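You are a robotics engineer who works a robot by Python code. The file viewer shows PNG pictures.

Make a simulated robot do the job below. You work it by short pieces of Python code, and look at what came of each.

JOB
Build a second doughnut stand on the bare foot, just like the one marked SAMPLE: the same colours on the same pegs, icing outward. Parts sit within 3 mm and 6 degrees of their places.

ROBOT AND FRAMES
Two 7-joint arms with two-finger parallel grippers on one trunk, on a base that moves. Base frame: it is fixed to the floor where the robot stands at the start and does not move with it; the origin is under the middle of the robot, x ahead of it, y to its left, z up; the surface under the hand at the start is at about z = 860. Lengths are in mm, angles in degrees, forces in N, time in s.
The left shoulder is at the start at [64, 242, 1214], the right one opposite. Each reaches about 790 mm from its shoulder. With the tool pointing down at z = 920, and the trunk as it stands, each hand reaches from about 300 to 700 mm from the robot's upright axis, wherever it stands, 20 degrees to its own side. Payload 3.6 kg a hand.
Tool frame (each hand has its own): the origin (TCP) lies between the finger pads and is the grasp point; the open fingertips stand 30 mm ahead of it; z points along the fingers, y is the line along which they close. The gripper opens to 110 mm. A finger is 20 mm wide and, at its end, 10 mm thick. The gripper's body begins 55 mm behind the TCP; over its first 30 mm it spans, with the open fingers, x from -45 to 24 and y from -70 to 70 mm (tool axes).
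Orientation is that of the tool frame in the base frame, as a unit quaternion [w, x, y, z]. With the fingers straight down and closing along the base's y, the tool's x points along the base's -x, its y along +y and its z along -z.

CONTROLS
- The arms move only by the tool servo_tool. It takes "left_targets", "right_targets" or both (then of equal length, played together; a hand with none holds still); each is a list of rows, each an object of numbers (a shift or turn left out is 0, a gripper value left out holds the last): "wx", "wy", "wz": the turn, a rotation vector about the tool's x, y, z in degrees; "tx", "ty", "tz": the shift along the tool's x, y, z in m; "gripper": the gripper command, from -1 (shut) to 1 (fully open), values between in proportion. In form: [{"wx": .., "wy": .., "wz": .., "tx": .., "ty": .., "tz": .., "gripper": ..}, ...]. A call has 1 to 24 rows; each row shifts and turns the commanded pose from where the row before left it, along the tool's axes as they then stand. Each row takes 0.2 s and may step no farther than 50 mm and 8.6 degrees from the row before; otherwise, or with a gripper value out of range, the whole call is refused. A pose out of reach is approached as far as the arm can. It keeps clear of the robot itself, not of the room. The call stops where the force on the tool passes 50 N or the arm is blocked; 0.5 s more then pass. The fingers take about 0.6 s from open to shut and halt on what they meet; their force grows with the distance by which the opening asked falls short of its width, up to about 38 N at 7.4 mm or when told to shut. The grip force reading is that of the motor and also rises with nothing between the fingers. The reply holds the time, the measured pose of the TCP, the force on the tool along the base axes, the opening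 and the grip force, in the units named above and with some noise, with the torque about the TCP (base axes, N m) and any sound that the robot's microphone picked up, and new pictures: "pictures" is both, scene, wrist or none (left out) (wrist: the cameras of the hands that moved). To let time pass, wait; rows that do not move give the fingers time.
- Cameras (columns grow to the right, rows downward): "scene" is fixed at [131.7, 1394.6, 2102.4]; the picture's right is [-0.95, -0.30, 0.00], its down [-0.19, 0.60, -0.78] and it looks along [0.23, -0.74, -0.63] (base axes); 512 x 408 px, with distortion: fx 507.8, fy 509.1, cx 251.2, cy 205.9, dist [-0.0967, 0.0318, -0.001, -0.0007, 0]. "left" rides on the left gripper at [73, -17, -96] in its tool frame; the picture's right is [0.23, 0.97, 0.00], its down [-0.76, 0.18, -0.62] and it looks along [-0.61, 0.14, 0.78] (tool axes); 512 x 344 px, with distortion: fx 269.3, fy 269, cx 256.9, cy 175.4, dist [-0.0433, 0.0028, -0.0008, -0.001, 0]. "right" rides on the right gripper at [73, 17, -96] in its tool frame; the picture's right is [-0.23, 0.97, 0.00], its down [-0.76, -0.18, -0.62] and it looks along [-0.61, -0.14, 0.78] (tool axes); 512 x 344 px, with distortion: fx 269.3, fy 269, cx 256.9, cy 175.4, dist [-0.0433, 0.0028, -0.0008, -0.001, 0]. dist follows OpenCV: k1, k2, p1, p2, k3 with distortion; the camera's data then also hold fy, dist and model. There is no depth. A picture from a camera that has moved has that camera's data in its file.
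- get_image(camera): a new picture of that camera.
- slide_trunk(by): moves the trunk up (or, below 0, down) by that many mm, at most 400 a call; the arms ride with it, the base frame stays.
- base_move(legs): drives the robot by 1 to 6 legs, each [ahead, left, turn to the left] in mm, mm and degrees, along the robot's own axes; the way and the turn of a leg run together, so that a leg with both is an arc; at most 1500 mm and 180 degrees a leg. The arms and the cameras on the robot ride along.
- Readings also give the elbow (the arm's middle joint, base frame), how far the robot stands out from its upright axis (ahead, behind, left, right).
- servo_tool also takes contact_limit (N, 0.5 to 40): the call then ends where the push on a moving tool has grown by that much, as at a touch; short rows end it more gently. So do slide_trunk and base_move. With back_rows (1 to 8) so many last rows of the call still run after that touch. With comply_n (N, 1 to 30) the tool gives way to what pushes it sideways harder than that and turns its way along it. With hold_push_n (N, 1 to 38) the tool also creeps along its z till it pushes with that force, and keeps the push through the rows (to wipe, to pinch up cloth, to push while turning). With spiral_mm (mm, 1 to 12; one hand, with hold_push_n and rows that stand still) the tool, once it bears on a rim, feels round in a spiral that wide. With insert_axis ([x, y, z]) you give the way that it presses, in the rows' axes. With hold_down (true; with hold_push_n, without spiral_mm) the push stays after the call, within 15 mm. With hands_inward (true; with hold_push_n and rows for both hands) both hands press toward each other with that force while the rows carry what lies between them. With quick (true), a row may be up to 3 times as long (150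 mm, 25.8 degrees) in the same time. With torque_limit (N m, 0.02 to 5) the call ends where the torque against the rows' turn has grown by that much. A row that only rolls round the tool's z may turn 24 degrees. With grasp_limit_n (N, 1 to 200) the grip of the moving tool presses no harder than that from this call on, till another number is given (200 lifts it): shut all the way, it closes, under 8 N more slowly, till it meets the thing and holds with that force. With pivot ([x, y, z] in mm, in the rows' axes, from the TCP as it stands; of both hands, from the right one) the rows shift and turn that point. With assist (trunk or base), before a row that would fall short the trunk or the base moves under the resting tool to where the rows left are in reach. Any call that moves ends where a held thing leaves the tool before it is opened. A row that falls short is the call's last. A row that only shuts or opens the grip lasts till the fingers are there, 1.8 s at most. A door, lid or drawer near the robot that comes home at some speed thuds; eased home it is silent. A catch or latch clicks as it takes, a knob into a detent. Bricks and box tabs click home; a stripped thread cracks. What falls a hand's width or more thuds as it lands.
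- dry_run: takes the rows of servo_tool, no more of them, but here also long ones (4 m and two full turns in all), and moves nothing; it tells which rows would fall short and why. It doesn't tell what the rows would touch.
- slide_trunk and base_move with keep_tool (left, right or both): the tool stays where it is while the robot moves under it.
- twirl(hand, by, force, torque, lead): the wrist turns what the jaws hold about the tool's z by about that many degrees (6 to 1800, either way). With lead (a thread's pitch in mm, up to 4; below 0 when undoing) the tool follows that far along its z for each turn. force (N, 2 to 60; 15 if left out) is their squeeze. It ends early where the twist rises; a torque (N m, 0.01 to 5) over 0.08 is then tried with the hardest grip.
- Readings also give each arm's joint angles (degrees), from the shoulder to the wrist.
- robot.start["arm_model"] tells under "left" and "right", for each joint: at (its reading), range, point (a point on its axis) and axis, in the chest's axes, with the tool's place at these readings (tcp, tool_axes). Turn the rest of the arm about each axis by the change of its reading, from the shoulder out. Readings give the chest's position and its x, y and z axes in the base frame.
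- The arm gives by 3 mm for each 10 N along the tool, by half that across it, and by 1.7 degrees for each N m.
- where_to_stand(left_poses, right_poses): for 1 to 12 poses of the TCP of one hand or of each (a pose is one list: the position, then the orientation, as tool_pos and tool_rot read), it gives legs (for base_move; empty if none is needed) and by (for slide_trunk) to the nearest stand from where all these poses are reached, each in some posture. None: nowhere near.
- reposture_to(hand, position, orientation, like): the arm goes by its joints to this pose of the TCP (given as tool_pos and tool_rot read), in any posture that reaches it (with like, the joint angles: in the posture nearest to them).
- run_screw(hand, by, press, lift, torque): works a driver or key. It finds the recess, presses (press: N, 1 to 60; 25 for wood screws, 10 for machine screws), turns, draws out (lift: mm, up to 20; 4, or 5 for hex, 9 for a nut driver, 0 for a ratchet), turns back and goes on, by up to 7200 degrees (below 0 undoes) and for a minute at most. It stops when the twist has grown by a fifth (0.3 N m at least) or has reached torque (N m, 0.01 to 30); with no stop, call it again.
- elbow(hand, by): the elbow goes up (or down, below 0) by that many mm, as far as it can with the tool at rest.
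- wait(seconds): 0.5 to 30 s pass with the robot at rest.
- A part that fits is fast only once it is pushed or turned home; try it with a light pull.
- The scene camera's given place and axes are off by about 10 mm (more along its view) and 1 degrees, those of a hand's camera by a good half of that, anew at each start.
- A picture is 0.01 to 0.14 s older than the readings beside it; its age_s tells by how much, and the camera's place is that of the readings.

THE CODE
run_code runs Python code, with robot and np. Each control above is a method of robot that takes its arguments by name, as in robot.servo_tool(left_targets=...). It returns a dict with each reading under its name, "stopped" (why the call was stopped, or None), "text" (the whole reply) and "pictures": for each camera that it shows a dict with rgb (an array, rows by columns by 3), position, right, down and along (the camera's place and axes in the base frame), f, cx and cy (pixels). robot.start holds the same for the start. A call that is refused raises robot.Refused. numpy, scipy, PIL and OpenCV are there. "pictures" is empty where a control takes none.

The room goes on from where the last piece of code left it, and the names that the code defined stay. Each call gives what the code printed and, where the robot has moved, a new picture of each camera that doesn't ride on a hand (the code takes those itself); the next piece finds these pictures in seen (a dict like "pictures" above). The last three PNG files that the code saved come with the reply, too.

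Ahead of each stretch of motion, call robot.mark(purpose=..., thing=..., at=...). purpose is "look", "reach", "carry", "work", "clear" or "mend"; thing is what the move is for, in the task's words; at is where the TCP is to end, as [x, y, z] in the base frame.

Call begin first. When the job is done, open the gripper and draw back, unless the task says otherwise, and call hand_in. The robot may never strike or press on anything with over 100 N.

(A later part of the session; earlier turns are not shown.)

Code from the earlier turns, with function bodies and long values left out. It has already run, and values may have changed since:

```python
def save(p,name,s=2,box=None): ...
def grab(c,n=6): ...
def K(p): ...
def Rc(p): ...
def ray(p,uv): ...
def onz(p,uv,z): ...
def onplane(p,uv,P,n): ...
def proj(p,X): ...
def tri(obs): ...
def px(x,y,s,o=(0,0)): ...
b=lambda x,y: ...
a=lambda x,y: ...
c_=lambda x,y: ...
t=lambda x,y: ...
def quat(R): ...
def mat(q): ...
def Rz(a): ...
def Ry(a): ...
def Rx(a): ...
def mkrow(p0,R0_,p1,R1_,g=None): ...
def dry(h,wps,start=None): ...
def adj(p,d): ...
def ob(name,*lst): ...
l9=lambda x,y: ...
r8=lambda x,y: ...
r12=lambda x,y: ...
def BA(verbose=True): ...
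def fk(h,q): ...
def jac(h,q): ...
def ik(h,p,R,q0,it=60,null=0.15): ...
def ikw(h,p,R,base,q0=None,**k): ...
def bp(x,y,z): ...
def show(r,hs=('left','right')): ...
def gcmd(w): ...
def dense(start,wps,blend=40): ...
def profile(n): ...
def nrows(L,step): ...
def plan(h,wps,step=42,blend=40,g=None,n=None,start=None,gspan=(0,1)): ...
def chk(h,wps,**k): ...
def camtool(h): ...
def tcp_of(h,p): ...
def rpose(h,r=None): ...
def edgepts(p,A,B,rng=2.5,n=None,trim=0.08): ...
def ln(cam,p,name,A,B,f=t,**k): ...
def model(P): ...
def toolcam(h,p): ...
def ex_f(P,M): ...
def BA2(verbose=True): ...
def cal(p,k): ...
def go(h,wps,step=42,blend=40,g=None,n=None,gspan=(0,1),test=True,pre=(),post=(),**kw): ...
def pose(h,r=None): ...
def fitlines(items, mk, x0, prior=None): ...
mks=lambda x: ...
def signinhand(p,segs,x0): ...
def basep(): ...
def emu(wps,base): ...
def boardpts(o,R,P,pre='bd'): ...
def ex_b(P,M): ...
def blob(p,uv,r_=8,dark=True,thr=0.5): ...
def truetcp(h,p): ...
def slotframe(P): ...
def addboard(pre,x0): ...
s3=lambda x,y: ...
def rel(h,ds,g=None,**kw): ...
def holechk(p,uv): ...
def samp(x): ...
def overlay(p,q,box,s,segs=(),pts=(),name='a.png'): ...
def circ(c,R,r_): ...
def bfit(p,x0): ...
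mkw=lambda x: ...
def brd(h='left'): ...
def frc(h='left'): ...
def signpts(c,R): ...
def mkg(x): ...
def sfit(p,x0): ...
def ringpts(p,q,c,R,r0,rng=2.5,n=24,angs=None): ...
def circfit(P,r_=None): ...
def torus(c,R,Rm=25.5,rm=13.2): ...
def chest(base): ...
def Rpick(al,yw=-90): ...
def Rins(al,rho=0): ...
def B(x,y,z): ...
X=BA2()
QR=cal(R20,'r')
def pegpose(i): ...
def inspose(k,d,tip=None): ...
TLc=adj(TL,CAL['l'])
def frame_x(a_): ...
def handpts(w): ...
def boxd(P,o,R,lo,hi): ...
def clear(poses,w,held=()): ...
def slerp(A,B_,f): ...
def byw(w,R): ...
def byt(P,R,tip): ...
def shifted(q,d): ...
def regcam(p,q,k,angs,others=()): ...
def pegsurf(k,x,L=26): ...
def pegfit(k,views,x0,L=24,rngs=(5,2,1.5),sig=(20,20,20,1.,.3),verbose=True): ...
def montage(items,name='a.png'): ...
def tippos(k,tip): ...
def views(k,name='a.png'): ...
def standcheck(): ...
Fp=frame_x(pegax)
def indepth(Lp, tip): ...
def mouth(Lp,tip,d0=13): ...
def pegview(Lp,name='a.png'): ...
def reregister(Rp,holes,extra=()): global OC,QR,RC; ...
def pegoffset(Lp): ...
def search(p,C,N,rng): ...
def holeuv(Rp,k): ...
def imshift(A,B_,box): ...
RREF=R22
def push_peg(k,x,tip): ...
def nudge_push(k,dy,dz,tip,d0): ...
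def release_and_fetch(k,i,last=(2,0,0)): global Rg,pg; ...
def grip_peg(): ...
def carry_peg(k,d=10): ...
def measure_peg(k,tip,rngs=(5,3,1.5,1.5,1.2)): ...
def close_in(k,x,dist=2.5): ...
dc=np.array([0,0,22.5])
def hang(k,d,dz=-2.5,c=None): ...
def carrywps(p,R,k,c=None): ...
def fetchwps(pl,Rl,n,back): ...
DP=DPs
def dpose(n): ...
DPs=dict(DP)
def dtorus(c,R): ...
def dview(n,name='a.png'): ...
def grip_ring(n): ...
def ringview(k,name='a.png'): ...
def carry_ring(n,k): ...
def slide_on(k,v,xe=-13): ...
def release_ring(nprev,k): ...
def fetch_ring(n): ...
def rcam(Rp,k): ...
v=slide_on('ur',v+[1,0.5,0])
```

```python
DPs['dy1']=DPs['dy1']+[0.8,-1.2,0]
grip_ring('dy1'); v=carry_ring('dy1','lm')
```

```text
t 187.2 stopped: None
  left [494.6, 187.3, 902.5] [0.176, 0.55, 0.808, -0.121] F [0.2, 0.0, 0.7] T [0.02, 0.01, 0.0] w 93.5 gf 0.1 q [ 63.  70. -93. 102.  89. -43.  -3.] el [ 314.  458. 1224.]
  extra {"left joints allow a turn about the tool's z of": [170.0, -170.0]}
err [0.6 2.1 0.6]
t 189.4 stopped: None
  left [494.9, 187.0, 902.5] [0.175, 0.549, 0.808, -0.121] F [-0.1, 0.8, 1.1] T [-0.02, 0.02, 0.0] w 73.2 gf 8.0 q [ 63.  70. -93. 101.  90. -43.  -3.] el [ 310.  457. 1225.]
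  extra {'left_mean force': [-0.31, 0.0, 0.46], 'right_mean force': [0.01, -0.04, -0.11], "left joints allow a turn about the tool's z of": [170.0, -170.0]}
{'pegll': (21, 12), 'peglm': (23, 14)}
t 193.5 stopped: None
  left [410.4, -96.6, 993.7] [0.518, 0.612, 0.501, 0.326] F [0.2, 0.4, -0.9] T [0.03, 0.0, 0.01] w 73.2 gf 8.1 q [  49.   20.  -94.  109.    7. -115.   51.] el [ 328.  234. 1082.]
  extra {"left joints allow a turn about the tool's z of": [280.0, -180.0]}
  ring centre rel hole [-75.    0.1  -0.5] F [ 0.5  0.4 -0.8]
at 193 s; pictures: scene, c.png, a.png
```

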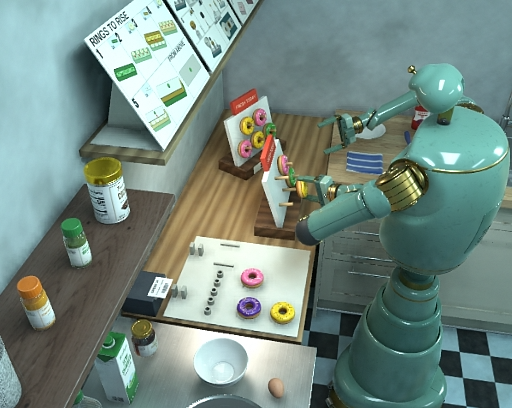

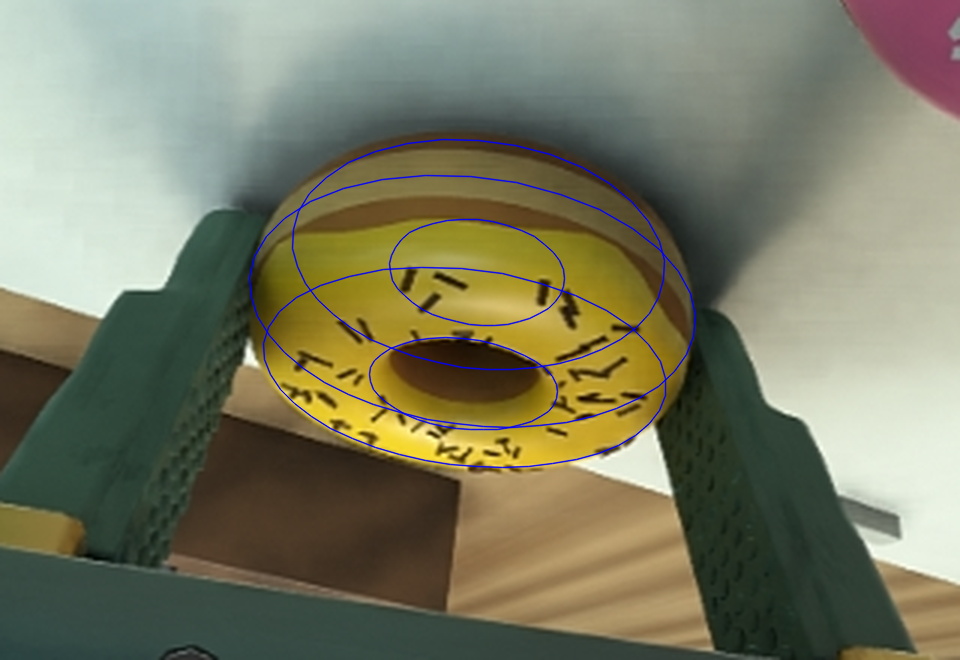

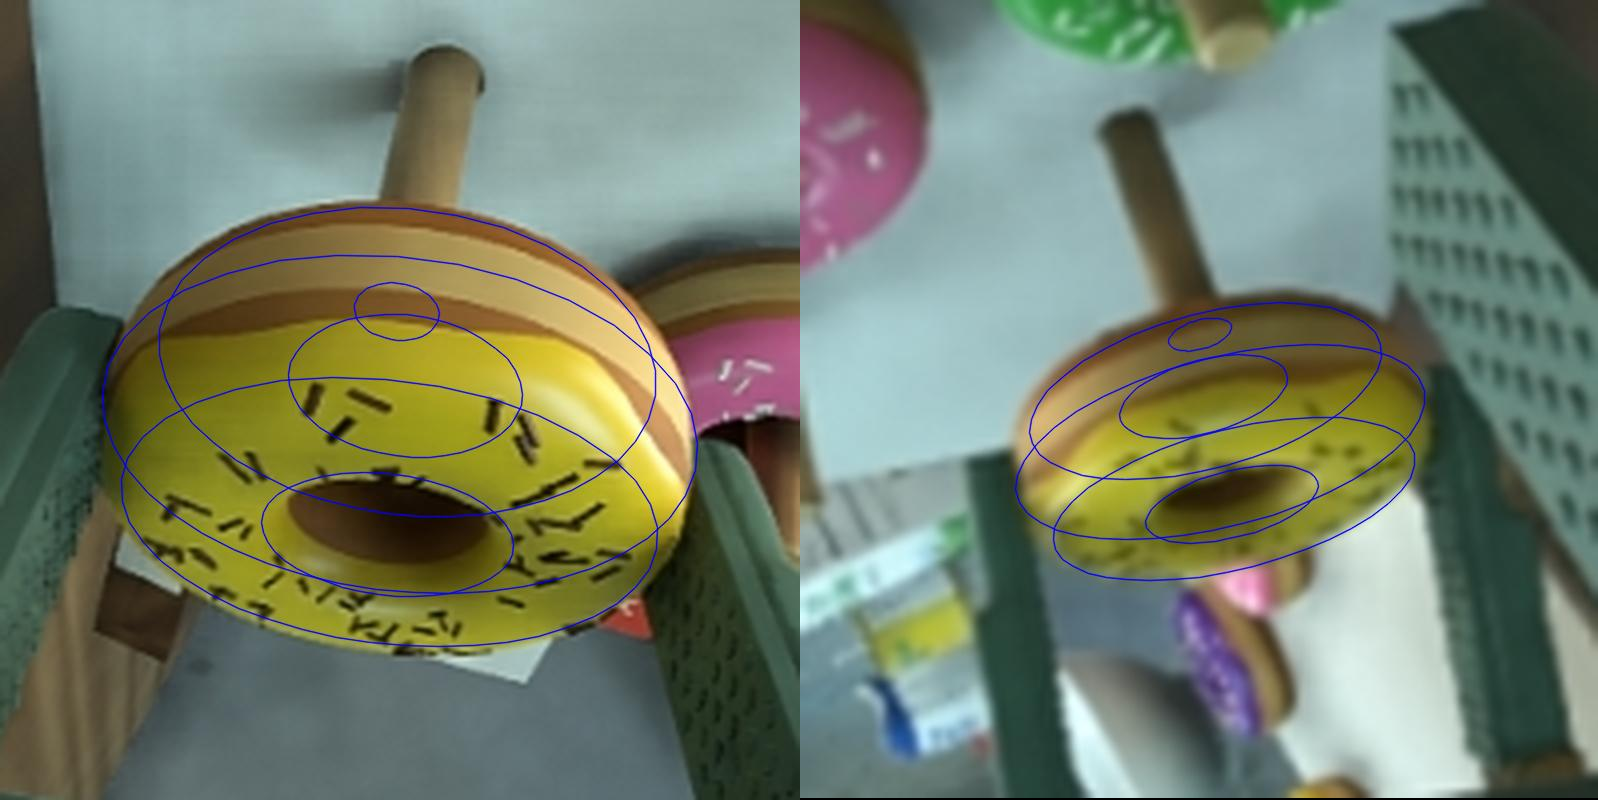

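```python
v=slide_on('lm',v+[1,0.3,0])
```

```text
t 196.6 stopped: None
  left [465.7, -89.6, 972.7] [0.518, 0.612, 0.501, 0.325] F [-2.9, 0.7, 1.2] T [-0.01, 0.06, -0.04] w 73.2 gf 7.9 q [  55.   23.  -97.  101.    6. -103.   52.] el [ 351.  240. 1104.]
  extra {"left joints allow a turn about the tool's z of": [270.0, -190.0]}
  ring centre rel hole [-15.1   0.5  -4.2] F [-3.   1.1  0.4]
at 197 s; pictures: scene, a.png
```

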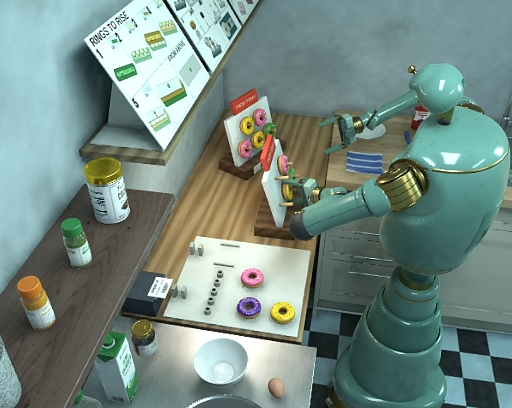

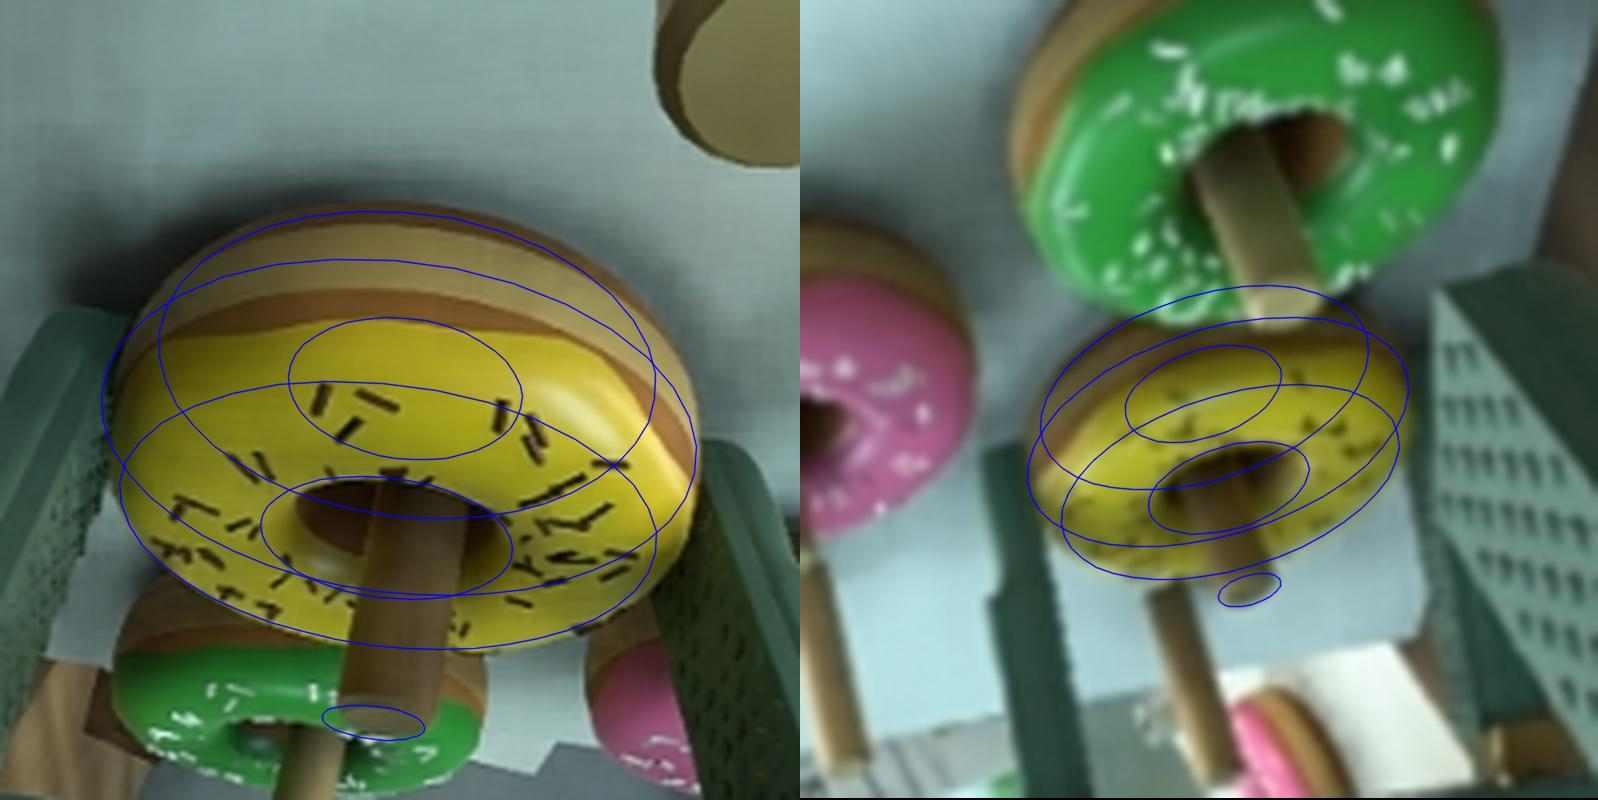

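```python
print(clear([dpose('dy2')],94))
release_ring('dy1','lm'); R27=fetch_ring('dy2')
```

```text
{'table': (3, 0), 'dv': (1, 0), 'dy2': (9, 0)}
t 197.4 stopped: None
  left [465.9, -88.8, 974.4] [0.518, 0.612, 0.501, 0.325] F [-1.1, -0.1, 0.0] T [0.0, -0.01, -0.02] w 86.2 gf 0.0 q [  55.   23.  -97.  101.    6. -103.   52.] el [ 352.  242. 1106.]
  extra {'left_mean force': [-0.64, -0.01, 0.5], 'right_mean force': [-0.06, -0.17, -0.09], "left joints allow a turn about the tool's z of": [270.0, -190.0]}
{'foot': (19, 0), 'ringur': (29, 0), 'ringlm': (22, 0), 'pegul': (31, 1), 'dy2': (10, 15), 'dv': (11, 15)}
t 201.6 stopped: None
  left [366.8, 411.4, 934.2] [0.14, 0.739, 0.637, -0.166] F [-0.3, 0.2, 0.4] T [-0.03, 0.01, -0.01] w 94.2 gf 0.0 q [ 32. 103. -80. 103. 145. -45. -97.] el [ 206.  529. 1335.]
  extra {"left joints allow a turn about the tool's z of": [80.0, -280.0]}
err [-0.9 -1.7 33.3]
at 202 s; pictures: scene, a.png, b.png
```

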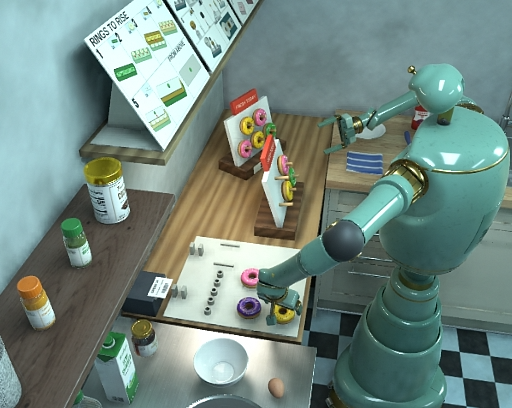

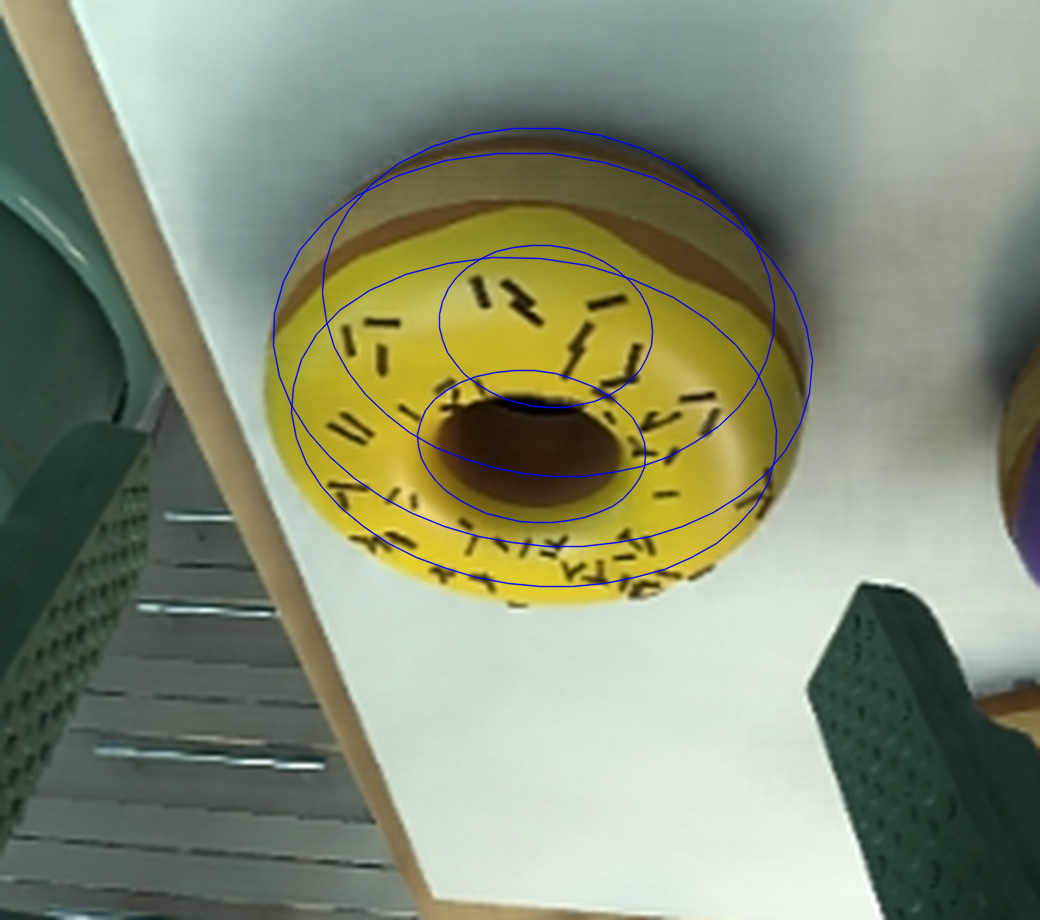

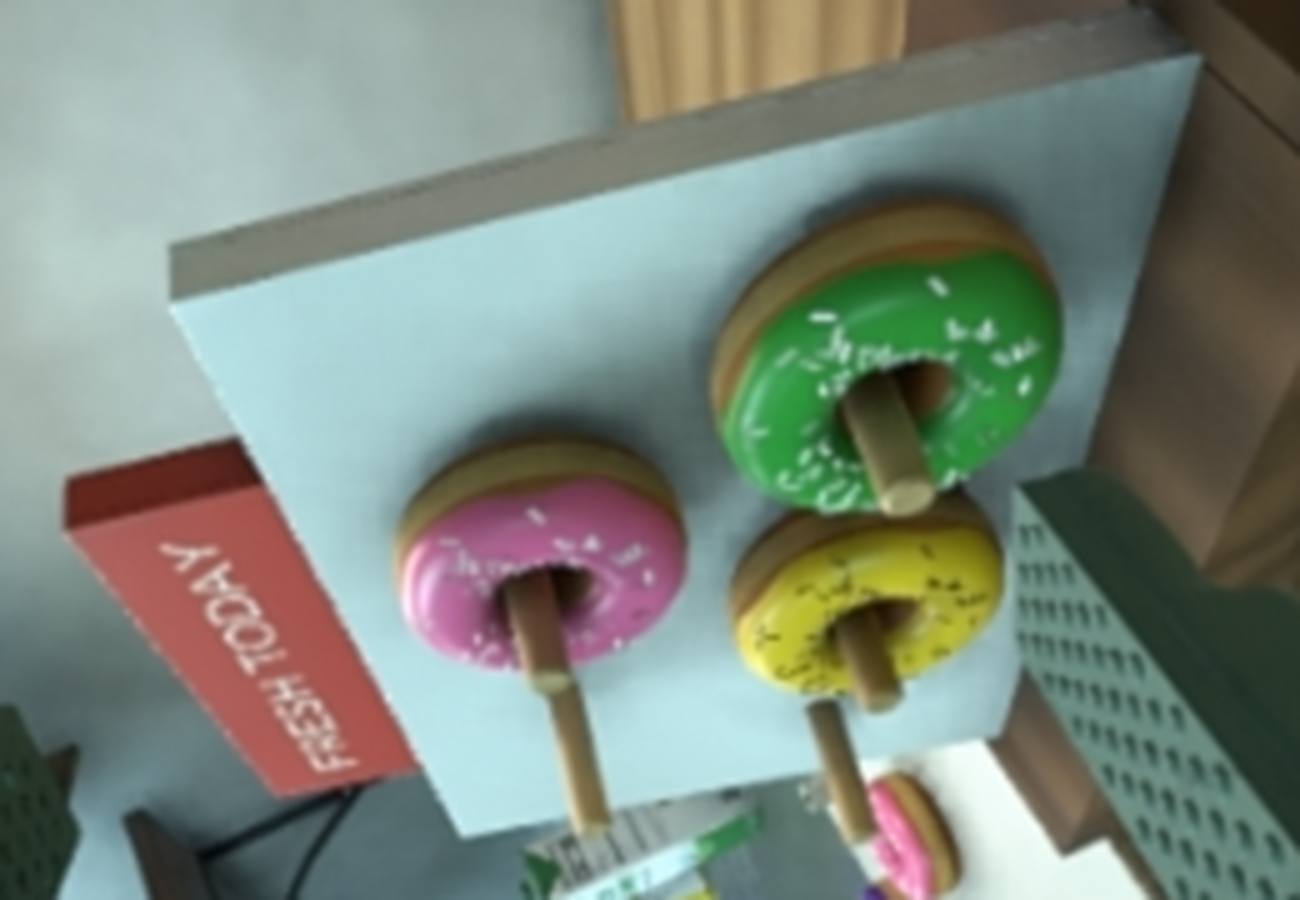

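```python
DPs['dy2']=DPs['dy2']+[-1.0,-1.8,0]
def grip_ring(n,g=None):
    p,R=dpose(n); r=go('left',[(p+[0,0,0.7],R)],n=3,g=g)
    print('err',pose('left')[0]-p)
    r=show(robot.servo_tool(left_targets=[{'gripper':-1}],grasp_limit_n=7),('left',))
    Lp=grab('left',3); overlay(Lp,TLc,(100,40,420,260),3,dtorus(dc,Fp),name='c.png')
    assert 68<r['left_gripper_width']<82
grip_ring('dy2',86); v=carry_ring('dy2','ul')
```

```text
t 202.5 stopped: None
  left [366.9, 413.5, 900.9] [0.142, 0.741, 0.636, -0.162] F [0.3, 0.2, -0.3] T [0.01, -0.02, -0.02] w 87.1 gf 0.1 q [  31.   98.  -83.   98.  145.  -42. -101.] el [ 219.  526. 1313.]
  extra {"left joints allow a turn about the tool's z of": [70.0, -290.0]}
err [ 0.6  1.9 -1.7]
t 204.4 stopped: None
  left [366.4, 413.3, 900.5] [0.143, 0.739, 0.638, -0.162] F [0.5, -0.1, 0.1] T [0.0, -0.02, -0.01] w 73.2 gf 7.7 q [  31.   98.  -83.   99.  145.  -41. -101.] el [ 219.  526. 1313.]
  extra {'left_mean force': [0.01, -0.25, 0.1], 'right_mean force': [-0.05, 0.11, 0.09], "left joints allow a turn about the tool's z of": [70.0, -290.0]}
{'dv': (21, 0), 'pegll': (24, 12), 'pegul': (21, 14)}
t 208.9 stopped: None
  left [429.1, -52.0, 1073.9] [0.519, 0.612, 0.499, 0.326] F [-0.8, 1.1, -0.3] T [-0.03, 0.07, -0.01] w 73.2 gf 7.7 q [  53.   30.  -86.  126.   16. -119.   43.] el [ 348.  278. 1110.]
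  extra {"left joints allow a turn about the tool's z of": [280.0, -200.0]}
  ring centre rel hole [-73.5  -3.   -1.8] F [-0.5  1.2 -0.5]
at 209 s; pictures: scene, c.png, a.png
```

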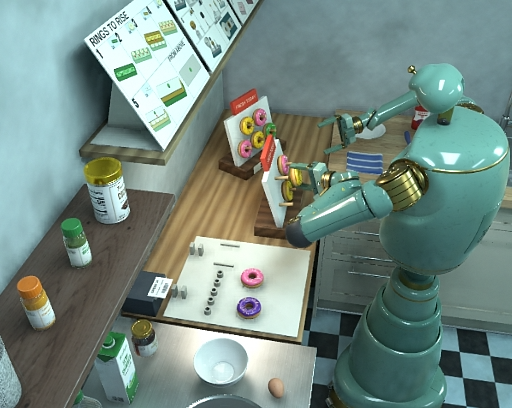

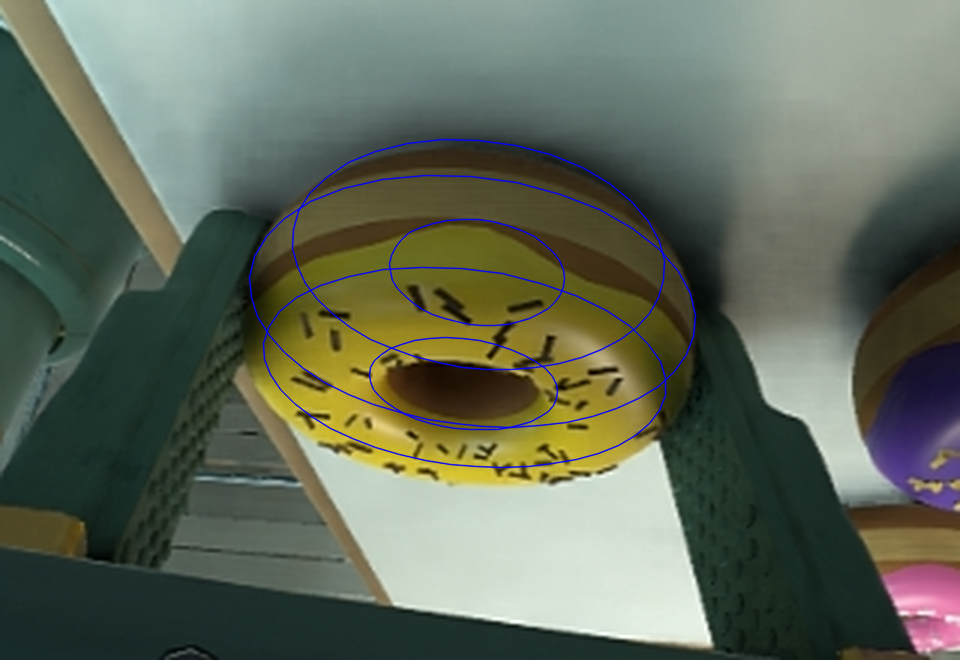

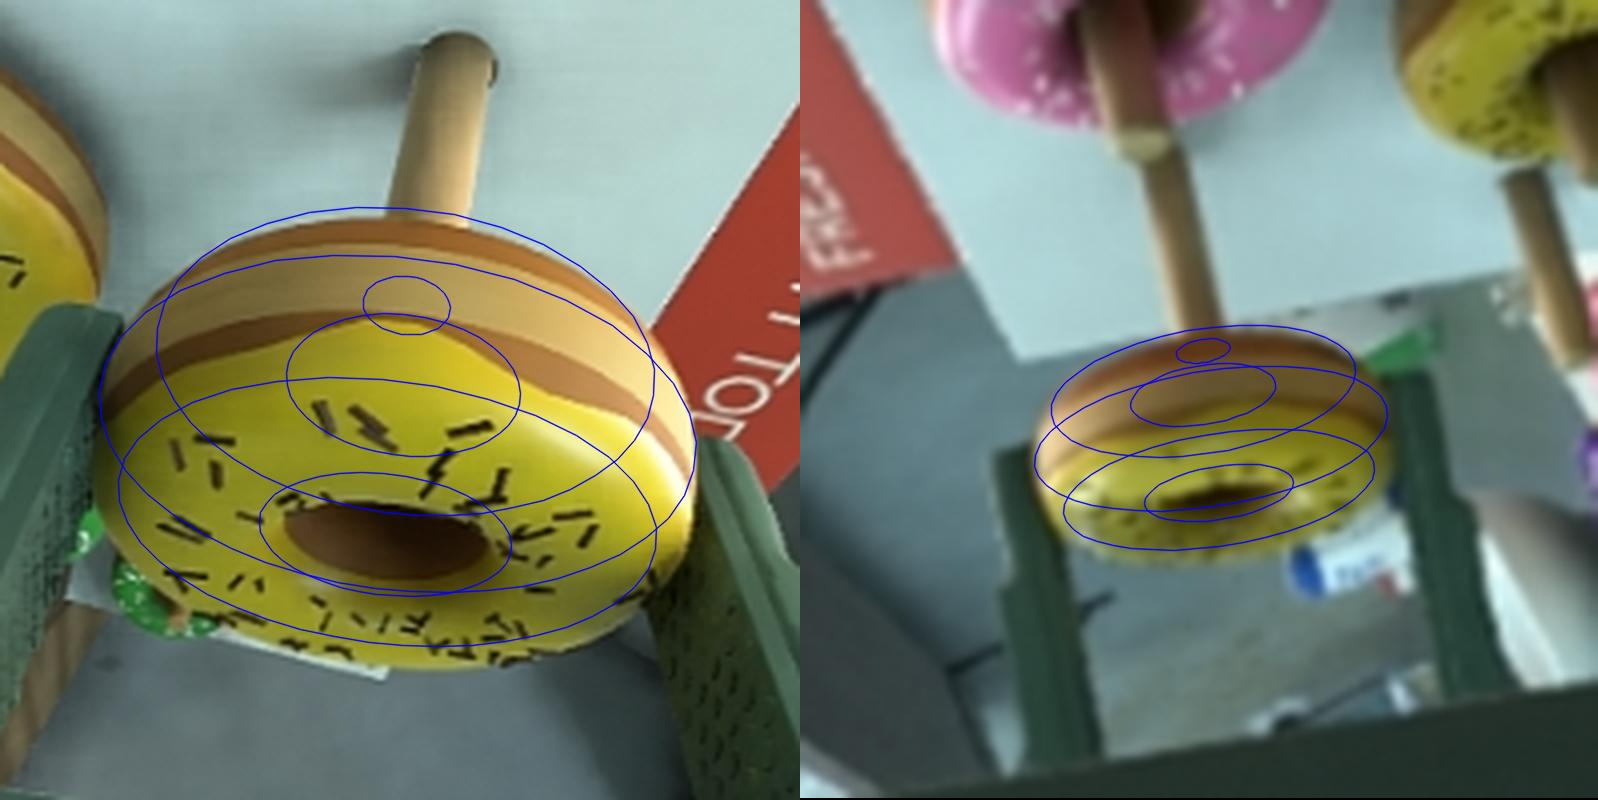

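```python
v=slide_on('ul', v+np.array([-1.5,0.3,0]))
print(v)
```

```text
t 212.2 stopped: None
  left [487.4, -40.6, 1053.6] [0.519, 0.613, 0.499, 0.325] F [-2.1, -0.1, 0.6] T [-0.02, -0.01, -0.08] w 73.2 gf 7.7 q [  59.   36.  -90.  118.   12. -104.   43.] el [ 369.  300. 1136.]
  extra {"left joints allow a turn about the tool's z of": [270.0, -210.0]}
  ring centre rel hole [-11.    0.8  -4. ] F [-2.2  0.2 -0. ]
[-11.    0.8  -4. ]
at 212 s; pictures: scene, a.png
```

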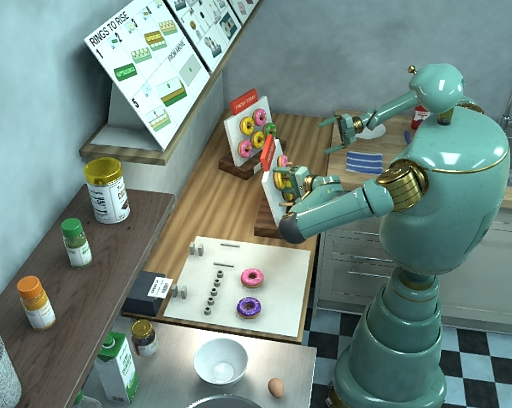

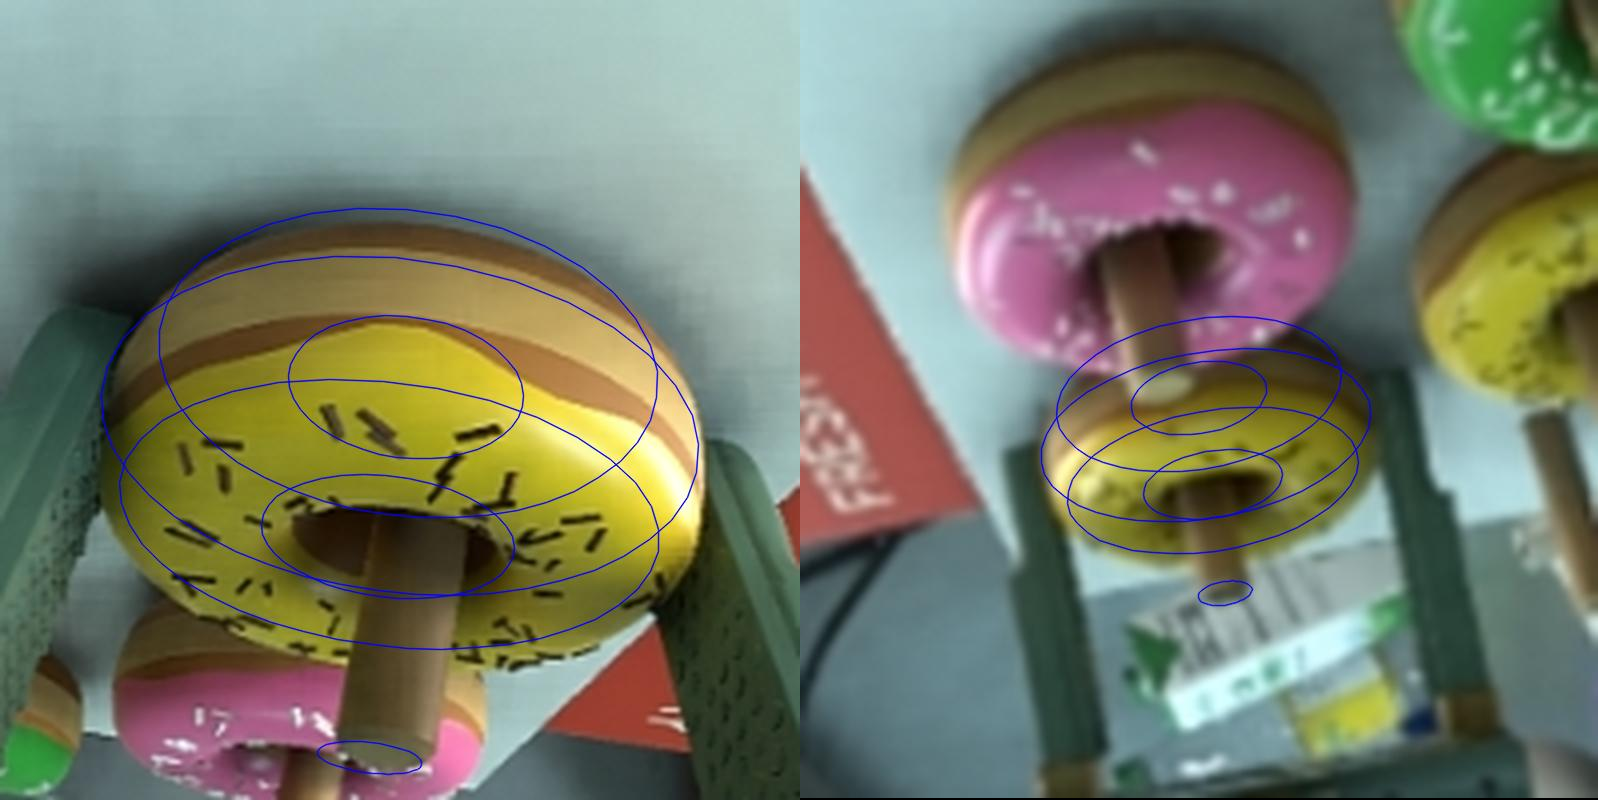

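```python
release_ring('dy2','ul'); R28=fetch_ring('dp1')
```

```text
t 212.7 stopped: None
  left [487.0, -39.9, 1053.2] [0.519, 0.613, 0.498, 0.325] F [-0.1, -0.7, -0.3] T [-0.02, -0.02, -0.03] w 86.2 gf 0.0 q [  59.   36.  -90.  118.   12. -104.   43.] el [ 369.  300. 1136.]
  extra {'left_mean force': [-0.68, -0.16, 0.26], 'right_mean force': [-0.14, -0.17, -0.29], "left joints allow a turn about the tool's z of": [270.0, -210.0]}
{'peglm': (33, 0), 'ringlm': (25, 0), 'ringul': (19, 0), 'pegll': (18, 1), 'pegul': (30, 1), 'dp1': (10, 14)}
t 216.4 stopped: None
  left [495.0, 301.8, 934.7] [0.18, 0.549, 0.808, -0.119] F [-0.1, -0.3, -0.5] T [0.0, 0.0, -0.01] w 94.1 gf 0.0 q [ 59.  85. -89. 100. 111. -43. -32.] el [ 260.  507. 1266.]
  extra {"left joints allow a turn about the tool's z of": [140.0, -200.0]}
err [-2.   0.6 32.8]
at 216 s; pictures: scene, a.png, b.png
```

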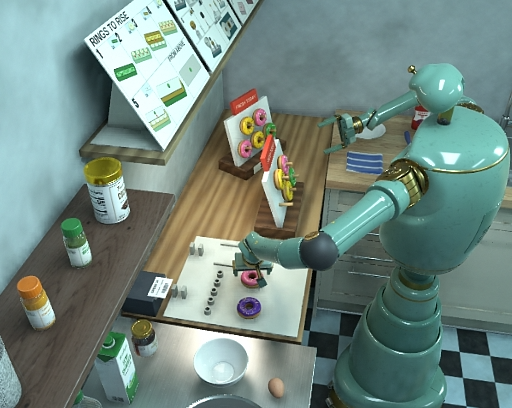

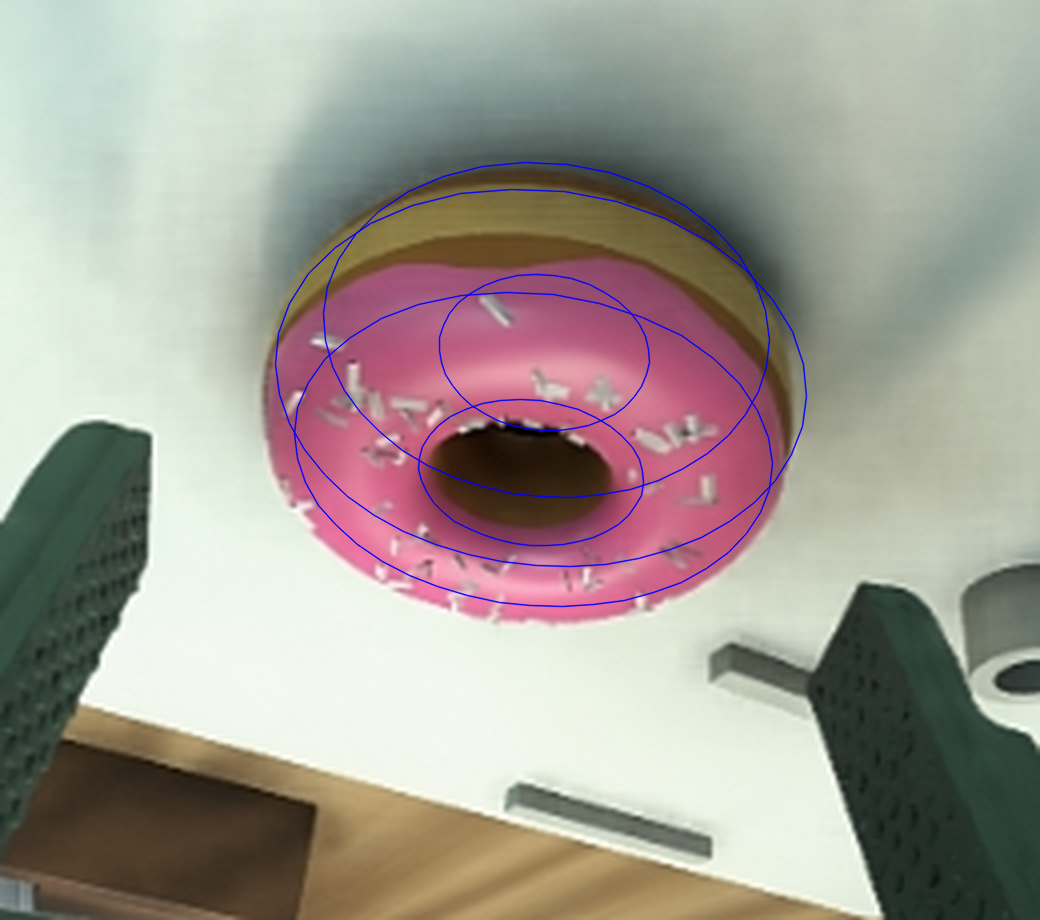

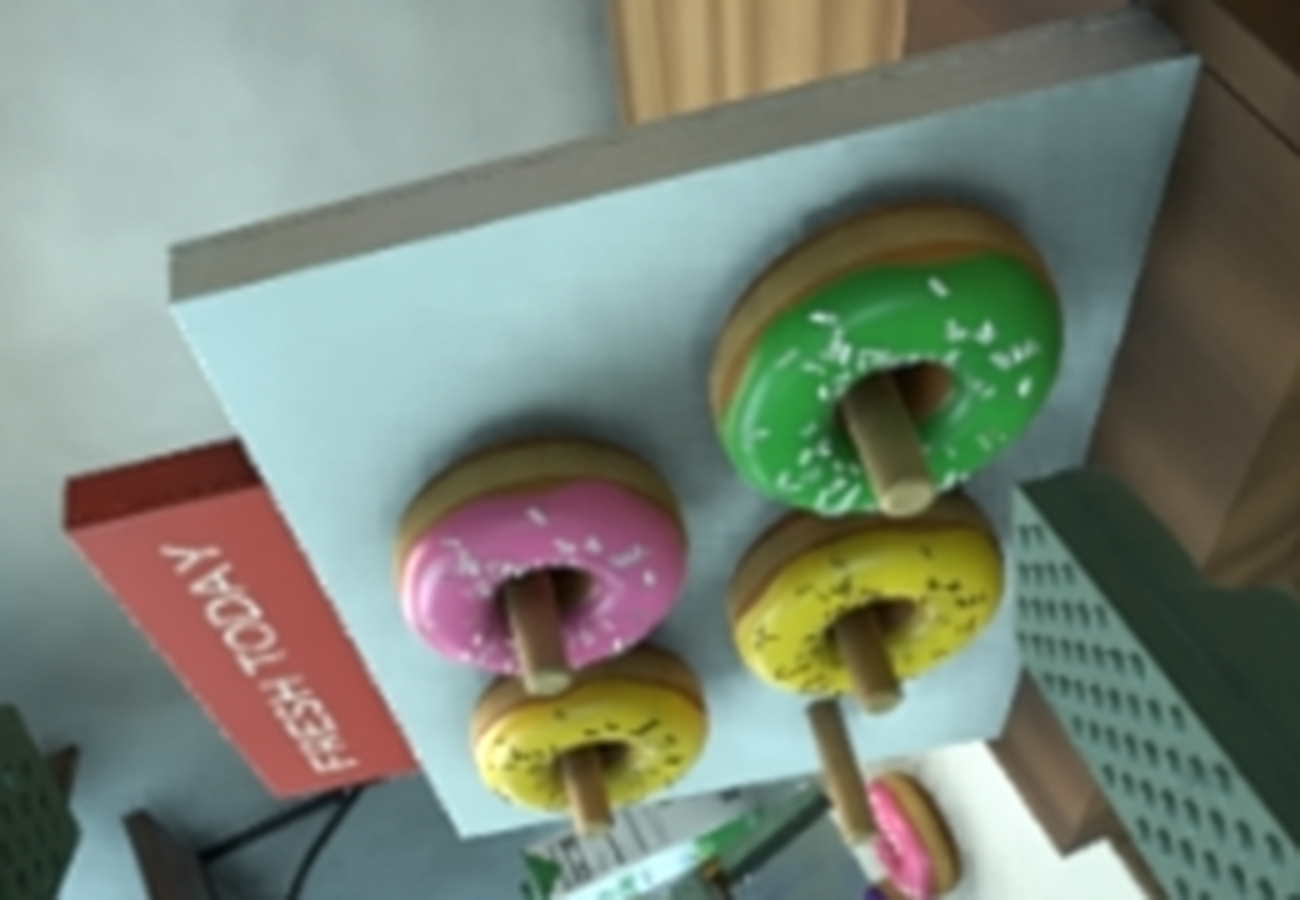

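```python
print(DPs, DP, dc)
print(np.round(pose('left')[1],2))
```

```text
{'dy1': array([497.8, 175.9, 881.5]), 'dp1': array([500.6, 291.9, 881.5]), 'dg': array([369.3, 181.3, 881.5]), 'dp2': array([380.6, 284.6, 881.5]), 'dy2': array([365.4, 401.4, 881.5]), 'dv': array([469. , 415. , 881.5])} {'dp1': array([500.6, 291.9, 881.5]), 'dv': array([469. , 415. , 881.5])} [ 0.   0.  22.5]
[[-0.3  0.9  0.2]
 [ 0.8  0.4 -0.4]
 [-0.4  0.  -0.9]]
at 216 s; pictures: none, as the robot has not moved
```

```python
Rl=pose('left')[1]; xh=Rl[:,0].copy(); xh[2]=0; xh/=np.linalg.norm(xh); yh=Rl[:,1].copy(); yh[2]=0
d=-1.6*yh-2.2*xh
DP['dp1']=DP['dp1']+d; DPs['dp1']=DP['dp1'].copy(); print(DP['dp1']); dview('dp1');
```

```text
[499.9 289.3 881.5]
err [-1.3  3.3 32.8]
at 216 s; pictures: a.png
```

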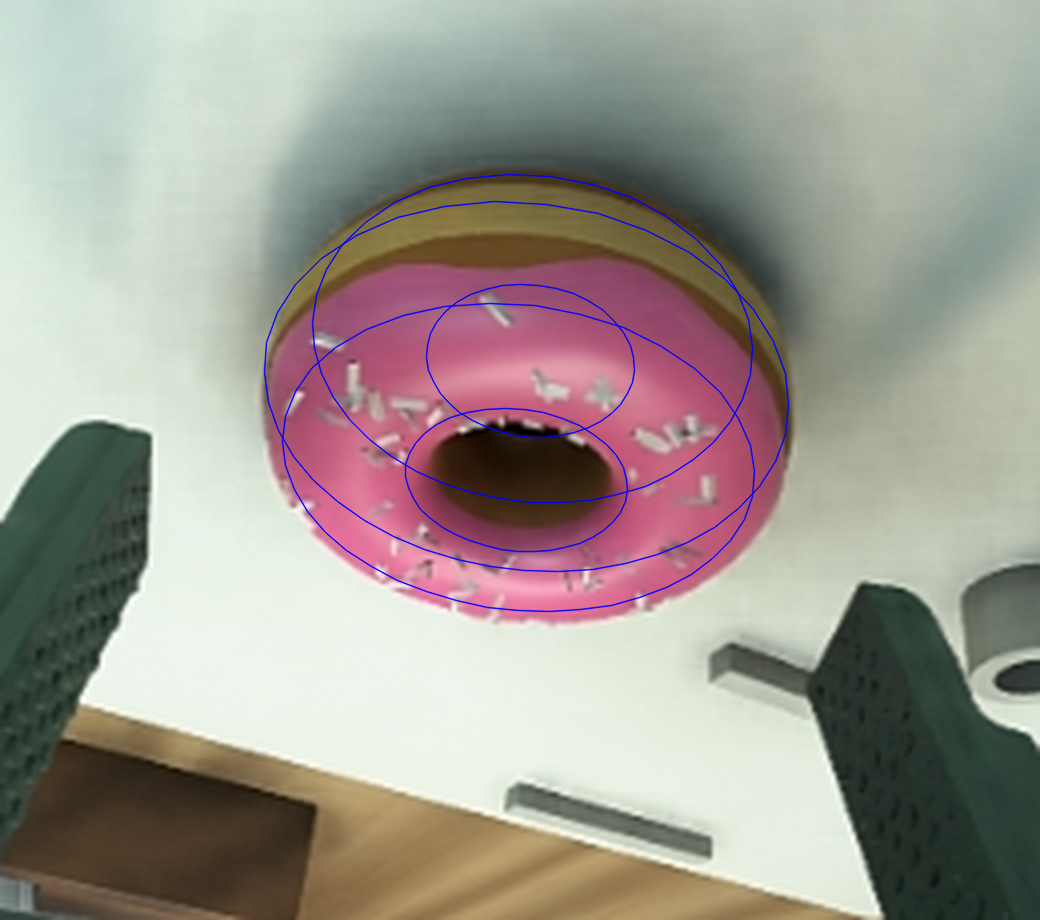

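```python
DP['dp1']=DP['dp1']+0.4*yh; DPs['dp1']=DP['dp1'].copy()
grip_ring('dp1'); v=carry_ring('dp1','ll'); print(v)
```

```text
t 217.5 stopped: None
  left [494.3, 300.3, 903.6] [0.176, 0.548, 0.808, -0.124] F [0.4, 0.0, 0.3] T [-0.01, 0.02, -0.01] w 94.1 gf 0.0 q [ 56.  82. -90.  95. 112. -39. -35.] el [ 272.  498. 1253.]
  extra {"left joints allow a turn about the tool's z of": [130.0, -210.0]}
err [-1.8  1.2  1.1]
t 219.0 stopped: None
  left [494.1, 300.8, 904.0] [0.175, 0.548, 0.808, -0.125] F [-0.2, 0.5, 0.8] T [0.0, -0.01, 0.0] w 74.6 gf 5.6 q [ 56.  82. -90.  95. 112. -39. -35.] el [ 272.  498. 1253.]
  extra {'left_mean force': [0.07, -0.19, 0.28], 'right_mean force': [0.13, -0.19, 0.18], "left joints allow a turn about the tool's z of": [130.0, -210.0]}
{'pegll': (22, 11)}
t 222.4 stopped: None
  left [400.0, -10.6, 989.0] [0.519, 0.61, 0.5, 0.329] F [-0.9, 0.0, -1.1] T [-0.03, -0.01, -0.02] w 74.6 gf 6.4 q [  45.   35.  -96.  122.    1. -115.   52.] el [ 326.  316. 1089.]
  extra {"left joints allow a turn about the tool's z of": [290.0, -200.0]}
  ring centre rel hole [-71.9  -2.4  -3.6] F [-0.6  0.1 -1.3]
[-71.9  -2.4  -3.6]
at 222 s; pictures: scene, c.png, a.png
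```

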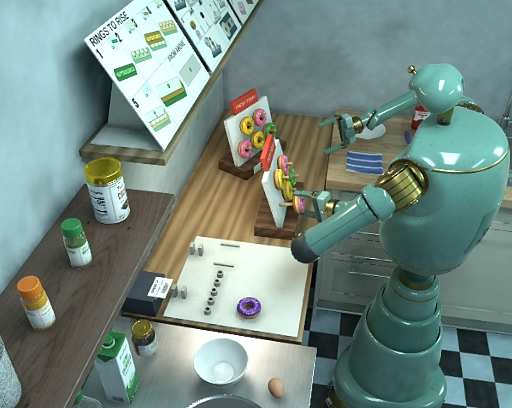

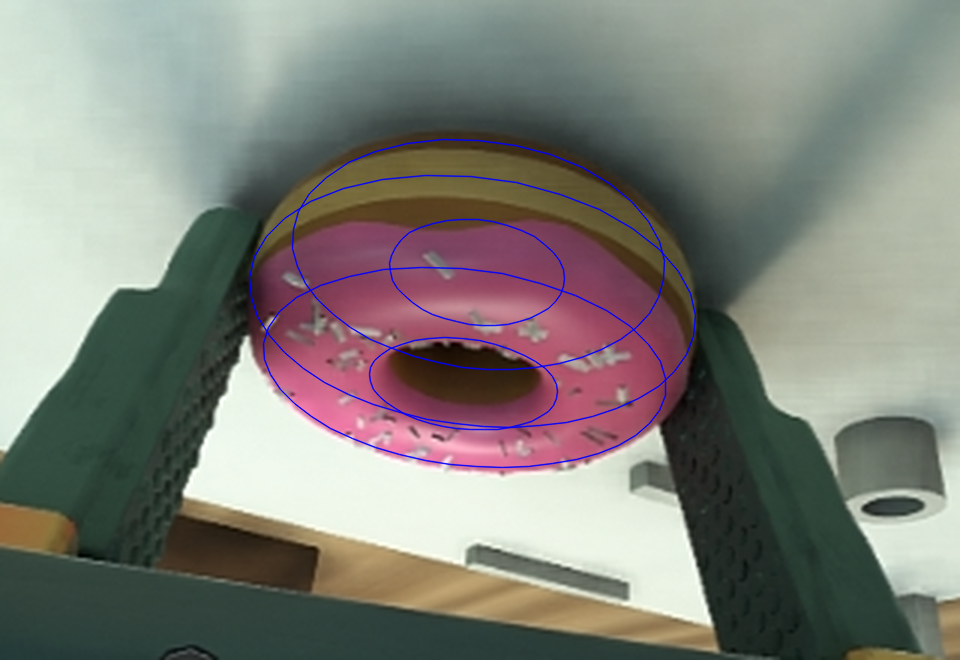

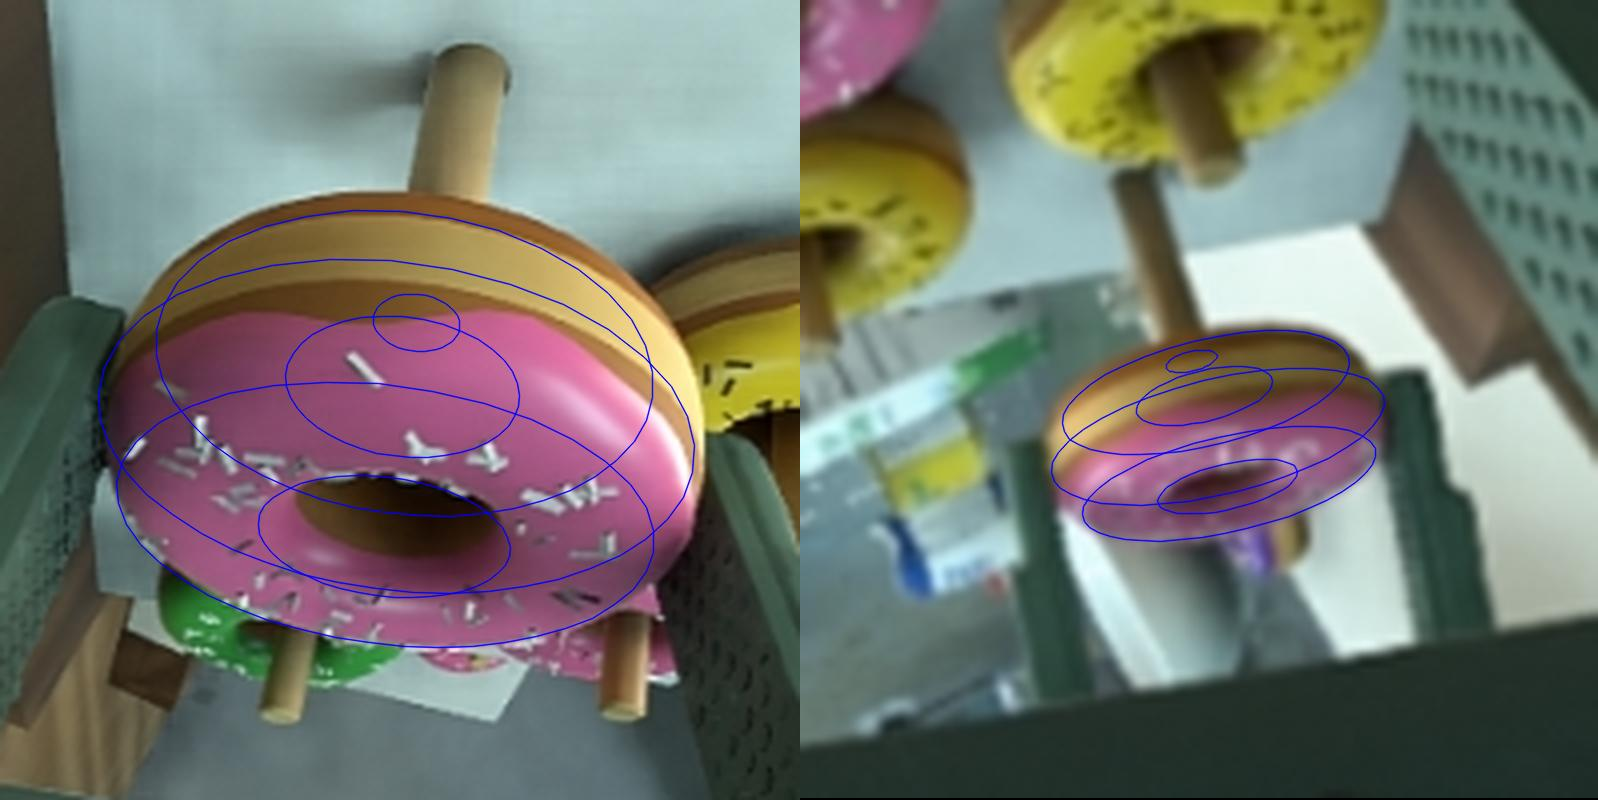

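```python
v=slide_on('ll', v+np.array([0.8,0.7,0.3])); print(v)
```

```text
t 225.4 stopped: None
  left [453.8, -0.0, 972.2] [0.519, 0.61, 0.5, 0.329] F [0.1, 0.8, 0.4] T [0.01, -0.01, -0.03] w 74.6 gf 5.8 q [  51.   38.  -98.  114.   -1. -103.   54.] el [ 341.  325. 1114.]
  extra {"left joints allow a turn about the tool's z of": [270.0, -210.0]}
  ring centre rel hole [-15.3   0.3  -5.9] F [0.1 0.8 0.4]
[-15.3   0.3  -5.9]
at 225 s; pictures: scene, a.png
```

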